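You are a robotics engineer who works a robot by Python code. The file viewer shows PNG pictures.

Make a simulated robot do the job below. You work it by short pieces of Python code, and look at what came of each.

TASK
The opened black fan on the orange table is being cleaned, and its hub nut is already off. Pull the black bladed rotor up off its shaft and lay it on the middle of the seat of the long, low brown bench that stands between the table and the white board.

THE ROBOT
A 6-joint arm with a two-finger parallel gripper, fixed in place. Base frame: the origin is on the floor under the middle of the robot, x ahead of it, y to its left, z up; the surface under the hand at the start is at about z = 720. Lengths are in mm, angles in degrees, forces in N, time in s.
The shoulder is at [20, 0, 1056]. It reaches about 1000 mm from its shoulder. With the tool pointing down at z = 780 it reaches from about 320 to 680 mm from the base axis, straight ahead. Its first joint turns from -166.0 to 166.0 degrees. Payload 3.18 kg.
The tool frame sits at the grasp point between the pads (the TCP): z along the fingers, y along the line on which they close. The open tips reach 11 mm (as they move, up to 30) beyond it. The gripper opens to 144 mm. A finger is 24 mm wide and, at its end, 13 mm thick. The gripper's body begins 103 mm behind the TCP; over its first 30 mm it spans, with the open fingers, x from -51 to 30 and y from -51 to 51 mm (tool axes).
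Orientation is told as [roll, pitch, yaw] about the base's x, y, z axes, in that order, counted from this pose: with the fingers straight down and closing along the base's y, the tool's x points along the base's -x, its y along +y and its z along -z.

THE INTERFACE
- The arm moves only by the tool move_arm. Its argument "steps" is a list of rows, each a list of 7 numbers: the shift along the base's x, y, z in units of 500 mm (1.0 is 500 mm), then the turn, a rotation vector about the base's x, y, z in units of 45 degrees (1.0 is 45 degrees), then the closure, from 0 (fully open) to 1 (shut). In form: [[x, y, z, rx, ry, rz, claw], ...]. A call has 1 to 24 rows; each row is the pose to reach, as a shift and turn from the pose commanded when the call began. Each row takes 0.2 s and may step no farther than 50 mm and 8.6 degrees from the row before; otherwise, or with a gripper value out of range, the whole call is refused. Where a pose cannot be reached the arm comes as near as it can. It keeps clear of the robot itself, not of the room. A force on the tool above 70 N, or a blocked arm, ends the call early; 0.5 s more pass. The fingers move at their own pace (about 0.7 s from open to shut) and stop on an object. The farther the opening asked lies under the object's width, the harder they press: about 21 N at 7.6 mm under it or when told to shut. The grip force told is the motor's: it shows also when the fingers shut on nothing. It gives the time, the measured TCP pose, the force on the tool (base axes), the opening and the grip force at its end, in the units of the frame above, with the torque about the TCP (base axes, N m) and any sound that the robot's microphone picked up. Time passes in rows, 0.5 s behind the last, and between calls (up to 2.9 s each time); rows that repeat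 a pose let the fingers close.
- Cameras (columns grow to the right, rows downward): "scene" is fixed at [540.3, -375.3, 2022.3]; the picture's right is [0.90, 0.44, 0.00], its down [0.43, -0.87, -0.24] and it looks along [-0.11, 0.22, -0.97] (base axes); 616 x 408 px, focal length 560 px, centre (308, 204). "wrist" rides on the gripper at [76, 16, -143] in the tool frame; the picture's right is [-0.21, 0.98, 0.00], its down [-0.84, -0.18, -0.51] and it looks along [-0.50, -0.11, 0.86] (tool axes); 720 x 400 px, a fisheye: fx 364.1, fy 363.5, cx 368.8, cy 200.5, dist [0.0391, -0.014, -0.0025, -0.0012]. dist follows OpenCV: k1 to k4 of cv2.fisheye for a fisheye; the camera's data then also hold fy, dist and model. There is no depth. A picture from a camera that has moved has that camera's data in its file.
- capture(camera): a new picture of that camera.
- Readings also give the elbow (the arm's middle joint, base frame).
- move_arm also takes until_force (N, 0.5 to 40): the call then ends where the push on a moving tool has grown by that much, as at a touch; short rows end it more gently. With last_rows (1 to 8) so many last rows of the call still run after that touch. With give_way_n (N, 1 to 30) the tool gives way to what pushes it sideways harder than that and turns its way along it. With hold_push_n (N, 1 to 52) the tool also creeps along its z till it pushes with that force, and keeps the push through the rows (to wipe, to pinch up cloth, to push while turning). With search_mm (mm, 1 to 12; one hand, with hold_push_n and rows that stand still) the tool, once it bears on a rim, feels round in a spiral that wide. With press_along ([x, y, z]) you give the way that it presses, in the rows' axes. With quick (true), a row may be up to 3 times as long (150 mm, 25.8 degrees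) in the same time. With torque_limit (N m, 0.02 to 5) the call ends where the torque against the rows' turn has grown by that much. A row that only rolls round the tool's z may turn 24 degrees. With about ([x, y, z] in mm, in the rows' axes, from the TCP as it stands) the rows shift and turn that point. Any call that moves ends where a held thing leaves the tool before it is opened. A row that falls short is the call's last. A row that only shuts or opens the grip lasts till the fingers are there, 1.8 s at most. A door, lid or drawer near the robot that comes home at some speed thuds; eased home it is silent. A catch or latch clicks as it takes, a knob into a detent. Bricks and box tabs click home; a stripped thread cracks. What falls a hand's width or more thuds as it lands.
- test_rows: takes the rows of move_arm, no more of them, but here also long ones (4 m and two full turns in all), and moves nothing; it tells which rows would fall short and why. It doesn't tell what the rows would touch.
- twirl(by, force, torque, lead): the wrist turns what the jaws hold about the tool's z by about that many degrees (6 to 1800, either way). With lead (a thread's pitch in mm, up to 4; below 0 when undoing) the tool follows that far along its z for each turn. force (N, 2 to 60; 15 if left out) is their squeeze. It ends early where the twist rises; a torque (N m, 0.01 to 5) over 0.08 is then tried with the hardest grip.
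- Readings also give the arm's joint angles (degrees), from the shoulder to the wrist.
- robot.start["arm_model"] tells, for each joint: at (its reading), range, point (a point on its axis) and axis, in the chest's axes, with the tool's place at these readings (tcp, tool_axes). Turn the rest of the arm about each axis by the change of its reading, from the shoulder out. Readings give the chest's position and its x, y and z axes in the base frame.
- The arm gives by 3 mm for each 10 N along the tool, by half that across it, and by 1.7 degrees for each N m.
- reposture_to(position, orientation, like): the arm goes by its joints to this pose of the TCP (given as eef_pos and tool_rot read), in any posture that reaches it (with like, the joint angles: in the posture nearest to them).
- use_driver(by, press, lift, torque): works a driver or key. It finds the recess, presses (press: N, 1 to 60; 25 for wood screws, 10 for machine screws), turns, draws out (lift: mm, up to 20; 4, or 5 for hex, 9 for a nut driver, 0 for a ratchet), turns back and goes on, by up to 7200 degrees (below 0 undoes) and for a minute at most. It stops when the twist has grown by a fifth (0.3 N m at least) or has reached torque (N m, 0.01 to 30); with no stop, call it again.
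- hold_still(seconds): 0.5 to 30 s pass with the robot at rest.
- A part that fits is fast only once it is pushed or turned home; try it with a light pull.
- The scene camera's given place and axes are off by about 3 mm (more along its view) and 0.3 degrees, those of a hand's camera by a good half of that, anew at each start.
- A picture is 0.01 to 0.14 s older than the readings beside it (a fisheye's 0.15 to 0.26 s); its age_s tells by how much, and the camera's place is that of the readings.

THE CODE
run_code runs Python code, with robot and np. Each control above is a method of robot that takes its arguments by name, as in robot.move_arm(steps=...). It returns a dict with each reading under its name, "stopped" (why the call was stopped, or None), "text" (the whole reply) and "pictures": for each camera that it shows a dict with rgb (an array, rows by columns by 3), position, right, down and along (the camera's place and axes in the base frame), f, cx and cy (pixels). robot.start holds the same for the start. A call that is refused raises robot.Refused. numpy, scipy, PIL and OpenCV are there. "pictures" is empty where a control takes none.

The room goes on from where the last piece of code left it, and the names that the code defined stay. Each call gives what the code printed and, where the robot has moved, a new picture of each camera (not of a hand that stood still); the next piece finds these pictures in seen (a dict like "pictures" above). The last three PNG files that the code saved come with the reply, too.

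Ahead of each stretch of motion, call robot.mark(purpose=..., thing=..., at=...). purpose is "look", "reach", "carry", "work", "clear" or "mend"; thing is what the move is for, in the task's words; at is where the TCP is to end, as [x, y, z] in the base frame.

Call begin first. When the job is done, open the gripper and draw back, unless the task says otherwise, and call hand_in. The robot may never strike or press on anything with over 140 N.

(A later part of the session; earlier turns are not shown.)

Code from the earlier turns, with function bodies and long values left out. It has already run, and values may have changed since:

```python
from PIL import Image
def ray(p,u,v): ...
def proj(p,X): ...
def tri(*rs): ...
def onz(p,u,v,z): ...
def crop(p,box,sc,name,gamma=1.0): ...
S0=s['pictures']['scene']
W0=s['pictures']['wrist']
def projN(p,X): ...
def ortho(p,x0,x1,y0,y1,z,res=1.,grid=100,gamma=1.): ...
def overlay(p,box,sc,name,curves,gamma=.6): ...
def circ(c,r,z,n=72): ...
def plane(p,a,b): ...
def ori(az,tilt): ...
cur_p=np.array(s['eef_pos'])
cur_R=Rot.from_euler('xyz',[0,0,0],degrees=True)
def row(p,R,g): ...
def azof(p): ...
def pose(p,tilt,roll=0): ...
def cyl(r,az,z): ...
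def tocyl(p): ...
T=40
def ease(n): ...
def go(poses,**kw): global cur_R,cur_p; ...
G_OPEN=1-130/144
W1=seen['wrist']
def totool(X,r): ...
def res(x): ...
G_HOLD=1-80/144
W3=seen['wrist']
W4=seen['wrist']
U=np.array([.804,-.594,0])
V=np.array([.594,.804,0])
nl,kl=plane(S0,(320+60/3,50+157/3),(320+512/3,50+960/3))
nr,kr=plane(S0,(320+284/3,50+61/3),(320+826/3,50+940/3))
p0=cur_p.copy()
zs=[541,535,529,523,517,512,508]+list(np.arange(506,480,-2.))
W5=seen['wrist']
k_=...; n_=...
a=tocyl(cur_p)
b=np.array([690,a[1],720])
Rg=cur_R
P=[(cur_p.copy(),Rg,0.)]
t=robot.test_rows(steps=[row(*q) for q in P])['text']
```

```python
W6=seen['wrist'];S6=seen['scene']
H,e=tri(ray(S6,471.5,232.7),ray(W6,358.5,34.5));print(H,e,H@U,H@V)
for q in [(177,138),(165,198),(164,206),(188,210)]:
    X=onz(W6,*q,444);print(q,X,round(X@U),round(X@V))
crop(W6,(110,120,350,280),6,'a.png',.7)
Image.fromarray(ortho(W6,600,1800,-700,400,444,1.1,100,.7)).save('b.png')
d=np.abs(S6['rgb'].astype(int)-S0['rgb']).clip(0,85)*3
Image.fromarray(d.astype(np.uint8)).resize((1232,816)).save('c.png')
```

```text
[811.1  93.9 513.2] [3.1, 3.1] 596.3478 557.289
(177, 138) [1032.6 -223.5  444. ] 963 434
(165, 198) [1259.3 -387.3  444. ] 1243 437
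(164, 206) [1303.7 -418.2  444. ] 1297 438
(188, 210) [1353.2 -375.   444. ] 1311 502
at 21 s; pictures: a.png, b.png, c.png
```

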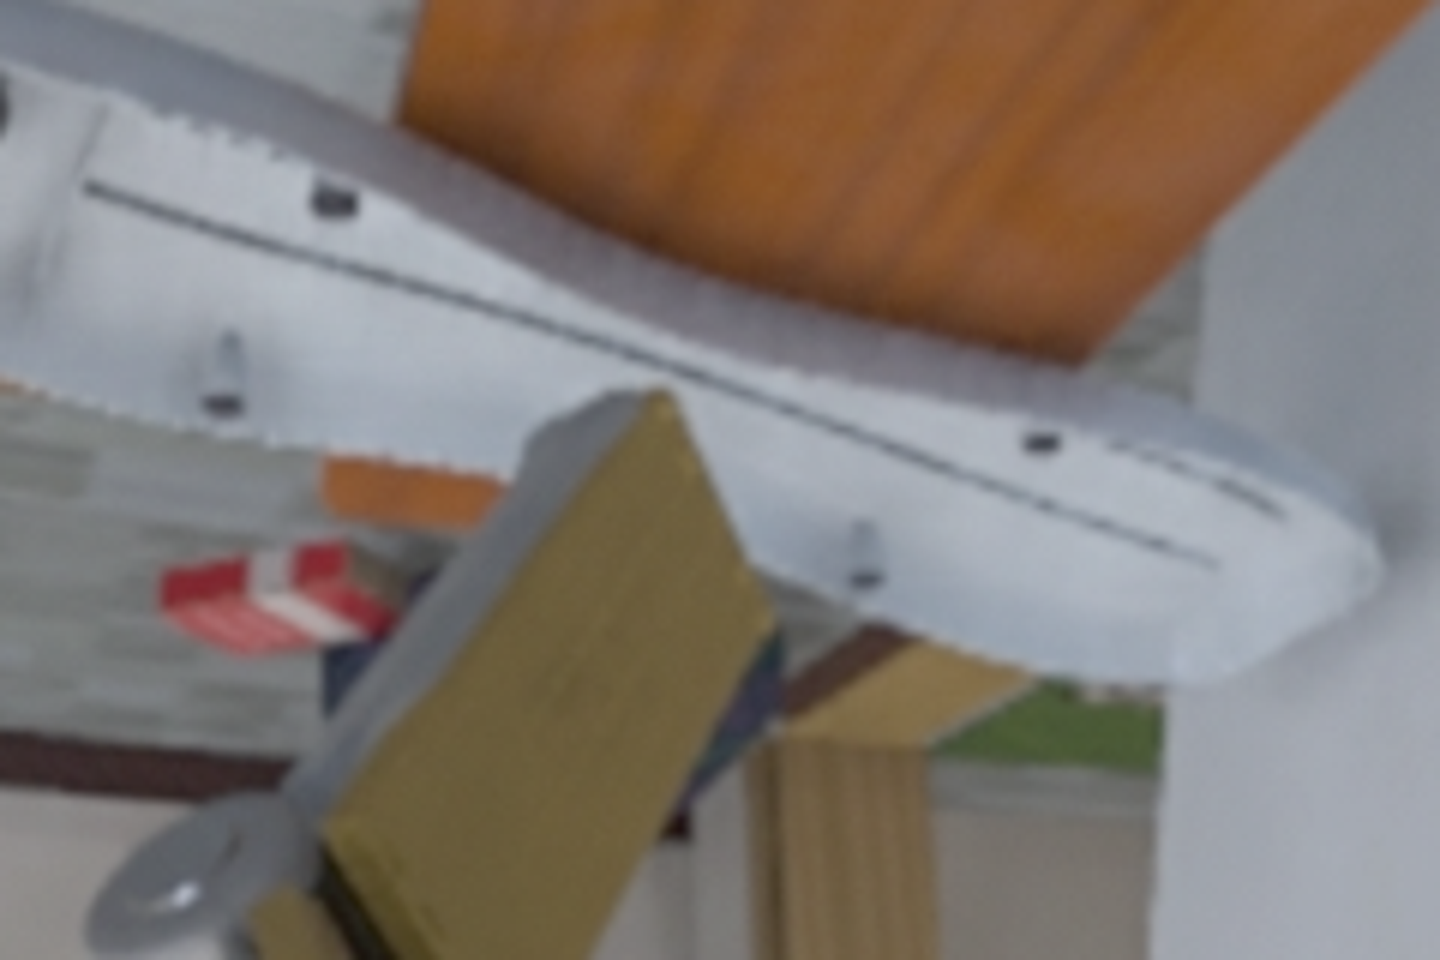

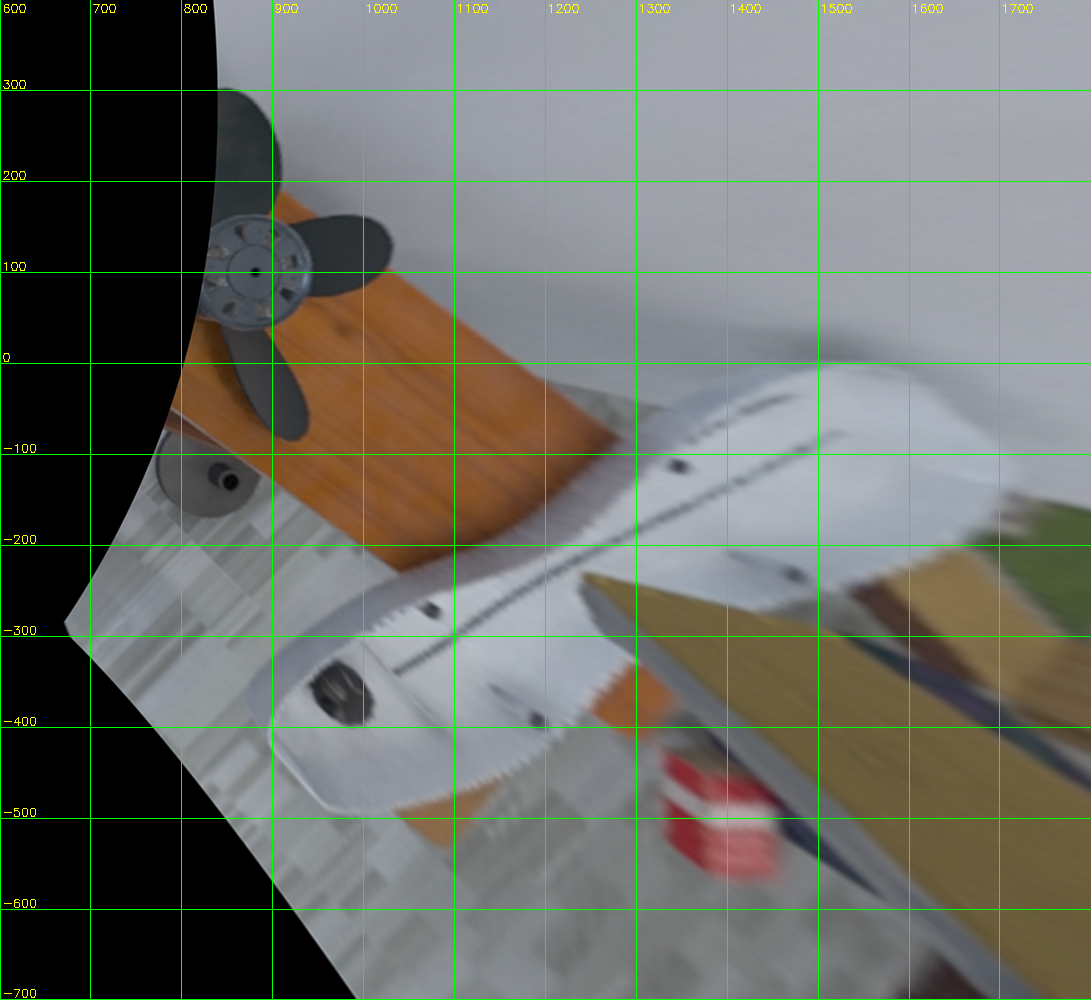

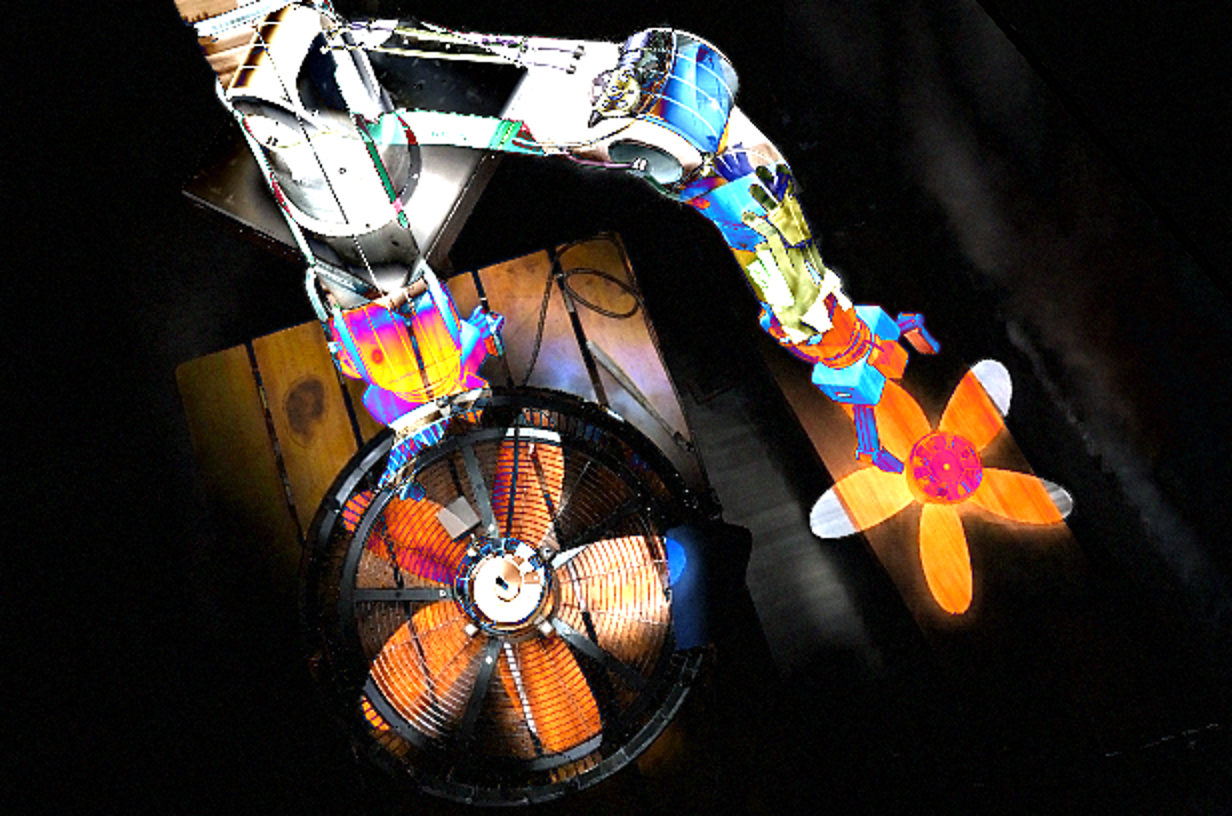

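```python
def uv(u,v,z): return u*U+v*V+[0,0,z]
def seg(a,b,n=80): return np.linspace(a,b,n)
out=np.vstack([seg(uv(72,435,444),uv(1300,435,444)),seg(uv(1300,435,444),uv(1300,688,444)),seg(uv(1300,688,444),uv(72,688,444))])
tan=[onz(W4,*q,5) for q in [(116,160),(28,152),(48,205),(121,214)]];print('tan board on floor',tan,[proj(W6,x).round() for x in tan])
print([onz(W5,*q,5) for q in [(103,168),(26,160),(47,212),(110,218)]])
print('piece if on floor',[onz(W6,*q,5) for q in [(165,198),(164,206),(188,210)]])
tb=np.vstack([seg(tan[i],tan[i+1]) for i in range(3)])
print('colours',W6['rgb'][200:205,168:184].mean((0,1)),W6['rgb'][174:179,74:82].mean((0,1)),W6['rgb'][130:140,195:215].mean((0,1)))
overlay(W3,(480,0,720,200),5,'a.png',[(out,(255,0,0)),(tb,(0,255,0))],.6)
overlay(W6,(30,80,350,280),4,'b.png',[(out,(255,0,0)),(tb,(0,255,0))],.7)
overlay(W1,(500,20,720,200),5,'c.png',[(out,(255,0,0))],.6)
for u_,v_ in [(686,561),(686,545),(675,550),(665,555),(660,550),(650,555)]:
    c=tocyl(uv(u_,v_,516));print(u_,v_,c.round(1),[round(np.hypot(c[0]-8-266*np.sin(np.radians(t)),520+266*np.cos(np.radians(t))-1056.3)) for t in (40,45,48,50,55)])
```

```text
tan board on floor [array([1551. , -723.8,    5. ]), array([1360.1, -996.1,    5. ]), array([ 1754.2, -1324.5,     5. ]), array([ 1999.2, -1054.9,     5. ])] [array([142., 130.]), array([ 60., 121.]), array([ 70., 178.]), array([138., 188.])]
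[array([1541.9, -767. ,    5. ]), array([ 1367.6, -1000.7,     5. ]), array([ 1773.9, -1342.2,     5. ]), array([ 1968.6, -1091.5,     5. ])]
piece if on floor [array([2176.3, -996.5,    5. ]), array([ 2278.3, -1067.6,     5. ]), array([2392.2, -968.3,    5. ])]
colours [105.1375  54.6125  26.5375] [104.9    71.525  42.775] [96.02  49.725 23.63 ]
686 561 [865.9   2.9 516. ] [763, 755, 751, 749, 746]
686 545 [855.8   2.  516. ] [754, 746, 742, 740, 738]
675 550 [850.4   2.8 516. ] [749, 741, 738, 736, 733]
665 555 [845.9   3.5 516. ] [745, 737, 734, 732, 729]
660 550 [838.8   3.4 516. ] [739, 731, 728, 726, 723]
650 555 [834.4   4.1 516. ] [735, 727, 724, 722, 719]
at 21 s; pictures: a.png, b.png, c.png
```

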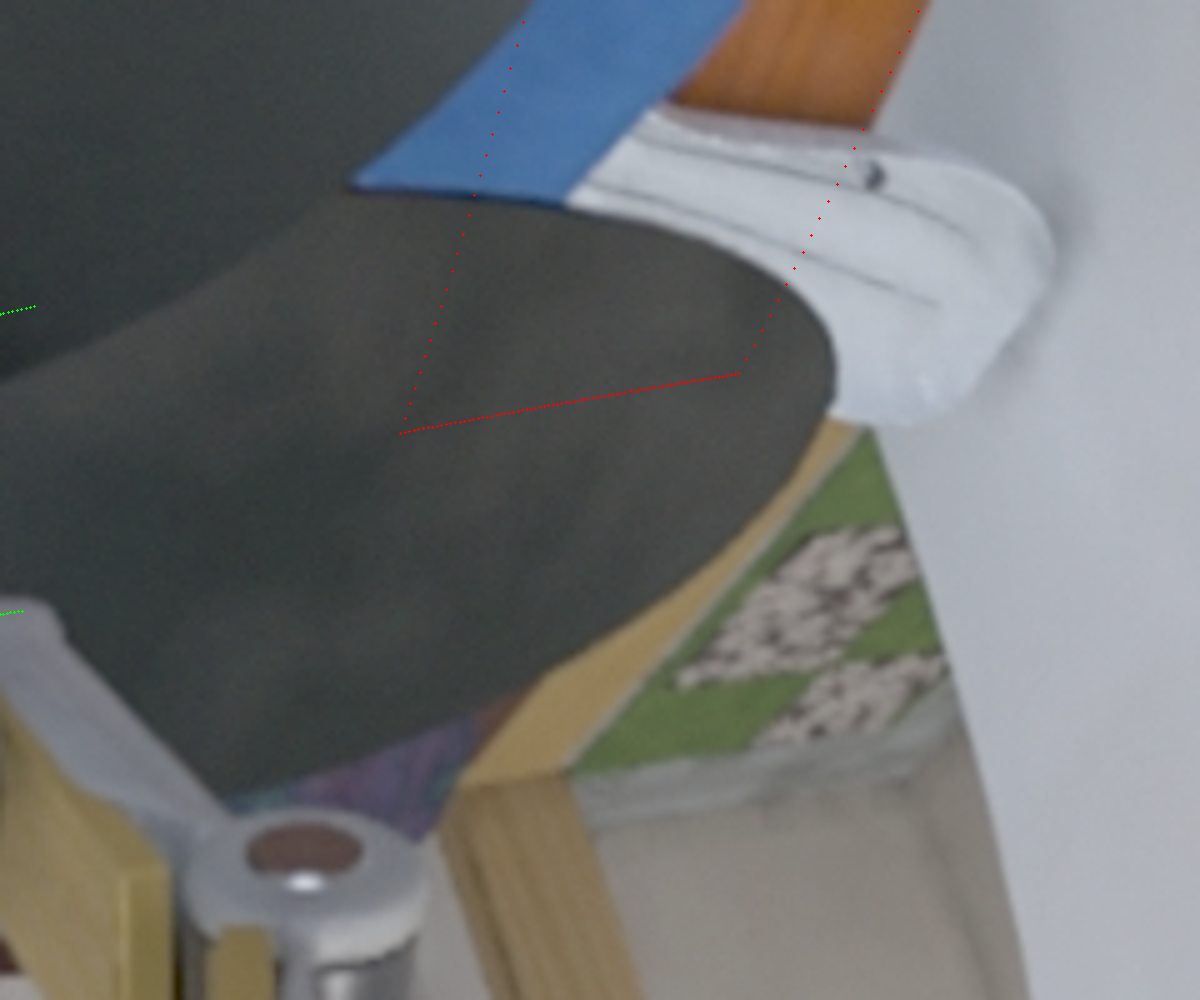

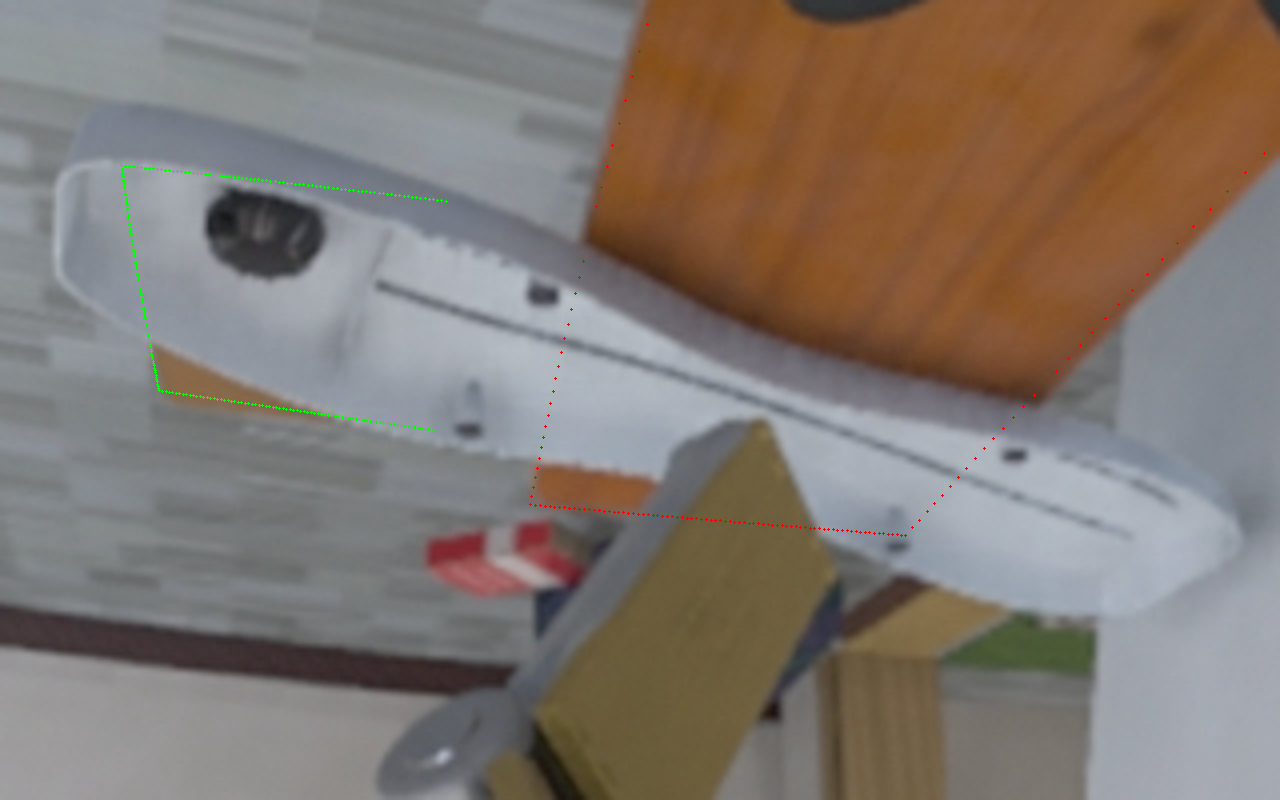

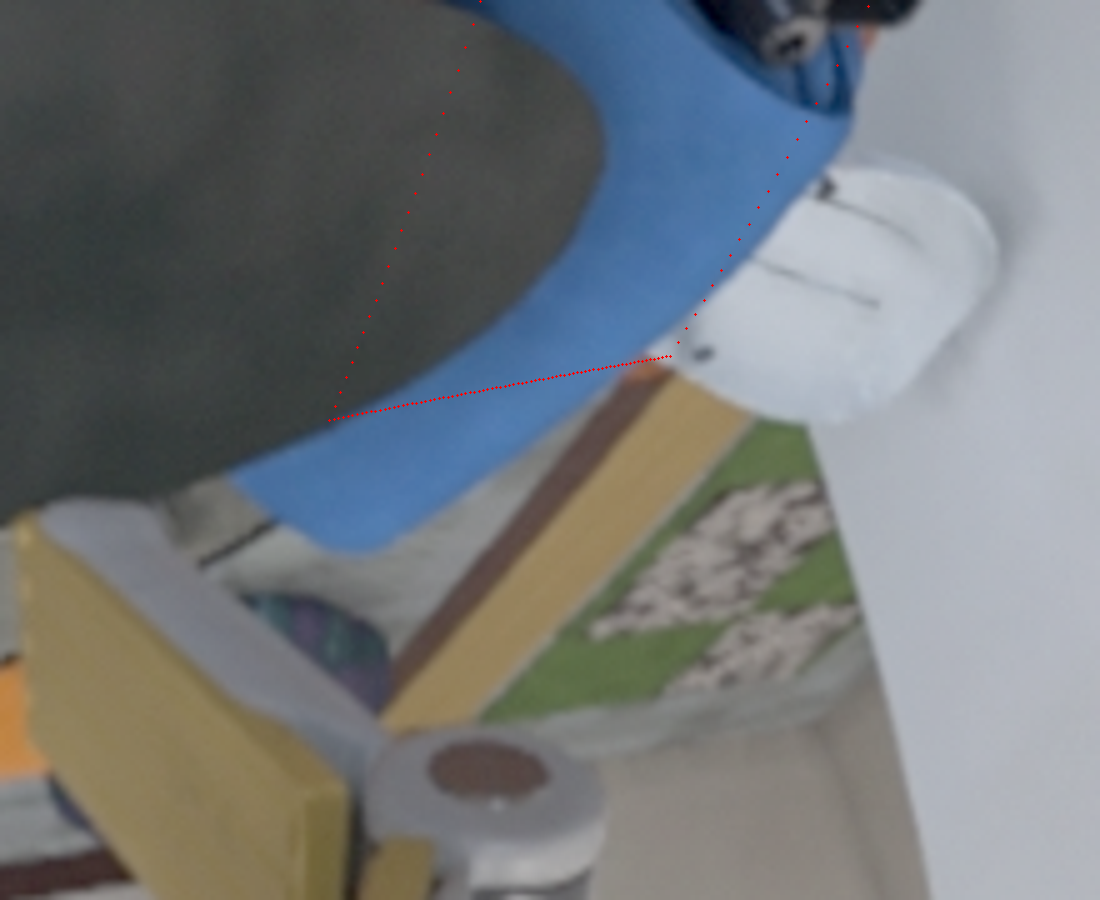

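```python
Hw=onz(W6,358.5,34.5,514);print(Hw,tocyl(Hw),tocyl(H))
hc=(tocyl(Hw)+tocyl(H))/2
T2=50
a=tocyl(cur_p);g=np.array([hc[0]-8,hc[1],519.])
P=[]
for f in ease(14):
    c=a+(g-a)*f;c[0]=a[0]+(g[0]-a[0])*(1-(1-f)**1.3);p=cyl(*c);P.append((p,pose(p,T+(T2-T)*min(1,f/.85)),G_OPEN*f))
P.append((P[-1][0],P[-1][1],G_HOLD))
tgt=np.array([836.,2.8,519.])
Q=[]
for c in ([g[0],g[1],535],[815,4.5,540],[836,2.8,532],[836,2.8,519],[836,2.8,515]):
    p=cyl(*c);Q.append((p,pose(p,T2),G_HOLD))
t=robot.test_rows(steps=[row(*q) for q in P+Q])['text'];print(t)
if 'every row' in t and np.linalg.norm(Hw[:2]-H[:2])<8:
    robot.mark(purpose='mend',thing='black bladed rotor',at=[float(x) for x in P[-1][0]])
    r=go(P)
```

```text
[812.2  96.7 514. ] [798.05581885   6.94513557 514.        ] [796.62971323   6.75479576 513.2       ]
every row is in reach
clock: 25.0
eef_pos: [804.1, 94.2, 520.9]
tool_rot: [0.4, -50.0, 6.4]
force: [0.2, 0.5, 1.1]
torque: [0.02, 0.02, 0.02]
gripper_width: 97.9
grasp_force: 20.9
joint angles: [-6.8, 98.1, 0.0, 51.8, -0.4, -19.9, 0.6]
elbow: [401.4, 44.9, 962.2]
joints allow a turn about the tool's z of: [170.0, -170.0]
chest position: [-0.0, 0.2, 1056.9]
chest axes: [[1.0, 0.0, 0.0], [0.0, 1.0, 0.0], [0.0, 0.0, 1.0]]
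at 25 s; pictures: scene, wrist
```

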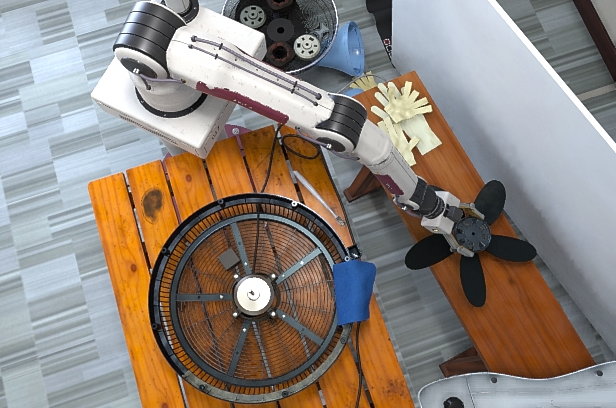

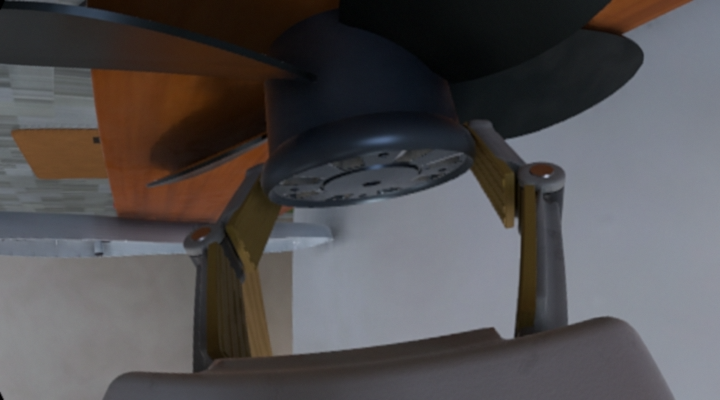

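```python
a=tocyl(cur_p);b=np.array([836.,2.7,528.])
P=[];n=12
for i in range(1,n+1):
    t_=i/n;h=np.clip((t_-.12)/.8,0,1);h=h*h*(3-2*h)
    c=a+(b-a)*h;c[2]=a[2]+(b[2]-a[2])*t_+18*np.sin(np.pi*t_);p=cyl(*c);P.append((p,pose(p,T2),G_HOLD))
t=robot.test_rows(steps=[row(*q) for q in P])['text'];print(t)
if 'every row' in t:
    robot.mark(purpose='mend',thing='black bladed rotor',at=[float(x) for x in cyl(836,2.7,520)])
    r=go(P)
    if r['stopped'] is None:
        p0=cur_p.copy();Rg=cur_R
        r=go([(np.array([p0[0],p0[1],z]),Rg,G_HOLD) for z in np.arange(526.5,514,-1.5)],until_force=3)
```

```text
every row is in reach
clock: 27.9
eef_pos: [855.6, 37.6, 527.8]
tool_rot: [0.0, -49.8, 2.5]
force: [0.0, 0.7, -2.1]
torque: [0.03, 0.02, 0.02]
gripper_width: 97.9
grasp_force: 20.5
joint angles: [-2.6, 106.2, 0.0, 28.7, 0.0, -4.7, 0.1]
elbow: [385.5, 17.9, 910.1]
joints allow a turn about the tool's z of: [180.0, -180.0]
chest position: [0.1, 0.2, 1056.9]
chest axes: [[1.0, 0.0, -0.0001], [0.0, 1.0, 0.0], [0.0001, 0.0, 1.0]]
STOPPED
clock: 30.0
eef_pos: [854.9, 39.5, 520.7]
tool_rot: [0.1, -49.8, 2.5]
force: [-1.1, -0.1, -2.2]
torque: [0.01, 0.04, -0.01]
gripper_width: 97.9
grasp_force: 20.7
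joint angles: [-2.7, 108.6, 0.0, 24.6, 0.7, -3.0, -0.6]
elbow: [378.9, 17.5, 894.1]
joints allow a turn about the tool's z of: [180.0, -180.0]
chest position: [-0.0, 0.2, 1056.9]
chest axes: [[1.0, 0.0, 0.0], [0.0, 1.0, 0.0], [0.0, 0.0, 1.0]]
stopped in row 8: the force on the tool changed by as much as was asked; the commanded pose now lies on the row's line, as far along as the tool got
at 30 s; pictures: scene, wrist
```

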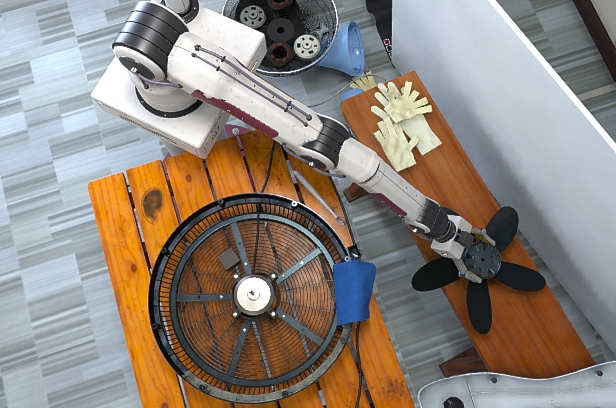

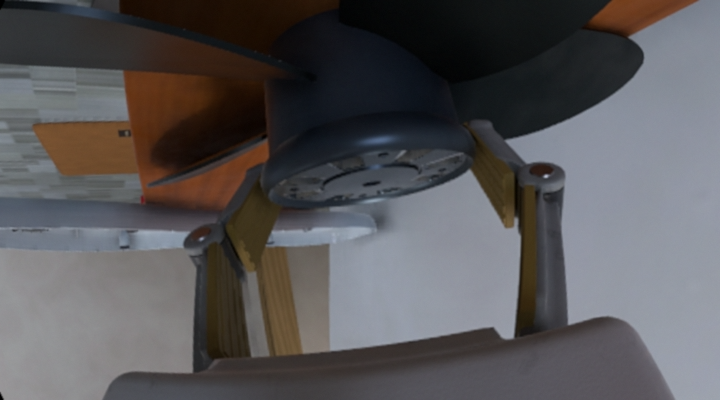

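```python
a=tocyl(cur_p);b=np.array([720,a[1],700]);Rg=cur_R
P=[(cur_p.copy(),Rg,0.)]
for f in ease(10): P.append((cyl(*(a+(b-a)*f)),Rg,0.))
t=robot.test_rows(steps=[row(*q) for q in P])['text'];print(t)
if 'every row' in t:
    robot.mark(purpose='clear',thing='black bladed rotor',at=[float(x) for x in P[-1][0]])
    r=go(P)
```

```text
every row is in reach
clock: 33.3
eef_pos: [738.2, 35.3, 700.0]
tool_rot: [0.0, -49.9, 2.5]
force: [1.2, 0.0, 0.2]
torque: [0.02, 0.0, 0.0]
gripper_width: 144.1
grasp_force: 0.0
joint angles: [-2.8, 66.2, 0.0, 95.8, 0.2, -31.9, 0.0]
elbow: [395.1, 18.2, 1180.1]
joints allow a turn about the tool's z of: [170.0, -170.0]
chest position: [-0.0, 0.2, 1056.9]
chest axes: [[1.0, 0.0, 0.0], [0.0, 1.0, 0.0], [0.0, 0.0, 1.0]]
at 33 s; pictures: scene, wrist
```

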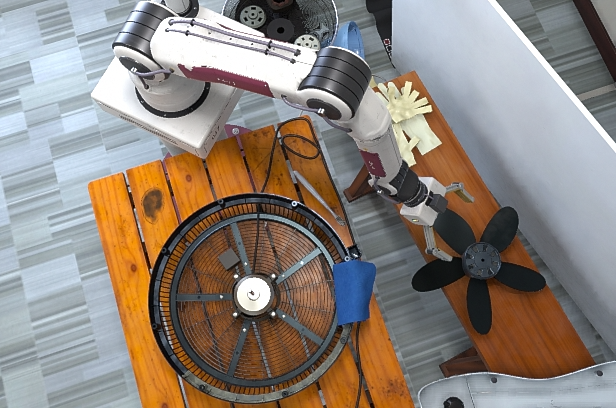

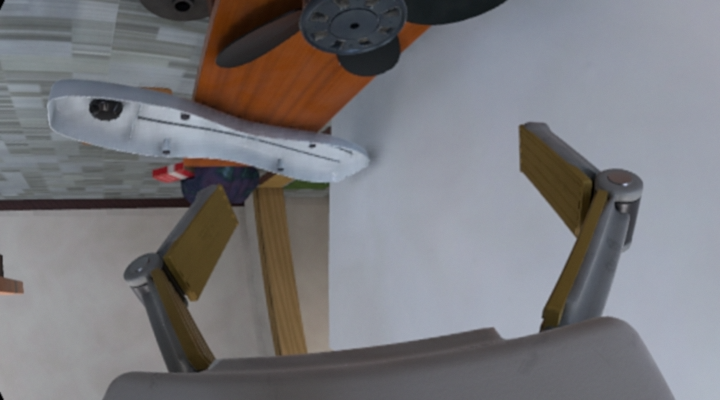

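```python
W7=seen['wrist'];S7=seen['scene']
H,e=tri(ray(S7,482,260.3),ray(W7,354.5,25.5));E=onz(W7,200,166.5,444)
print(H,e,'along',H@U,'middle',(72+E@U)/2,'across',H@V,'middle',561)
crop(S7,(330,50,616,408),3,'a.png')
```

```text
[865.8  36.9 511.9] [3.8, 3.8] along 674.1846 middle 686.4150000000001 across 543.9527999999999 middle 561
at 33 s; pictures: a.png
```

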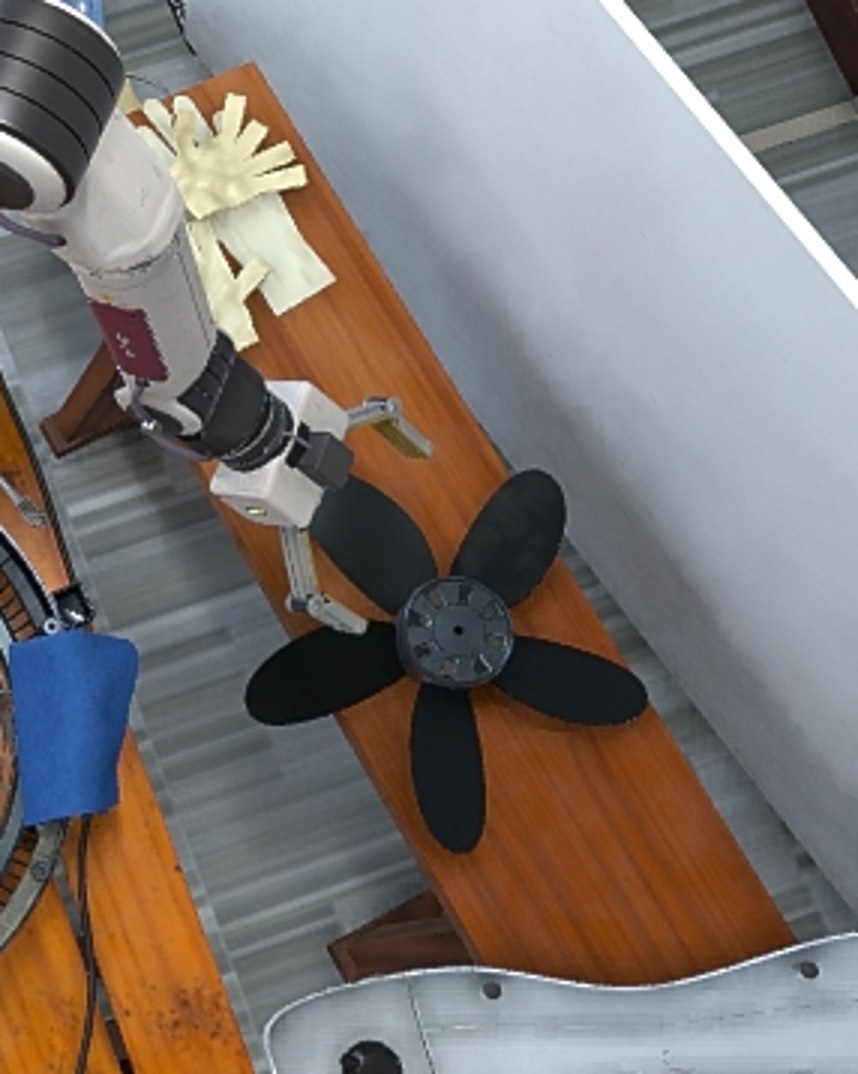

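Request:
hand_in()

```text
Handed in.
```

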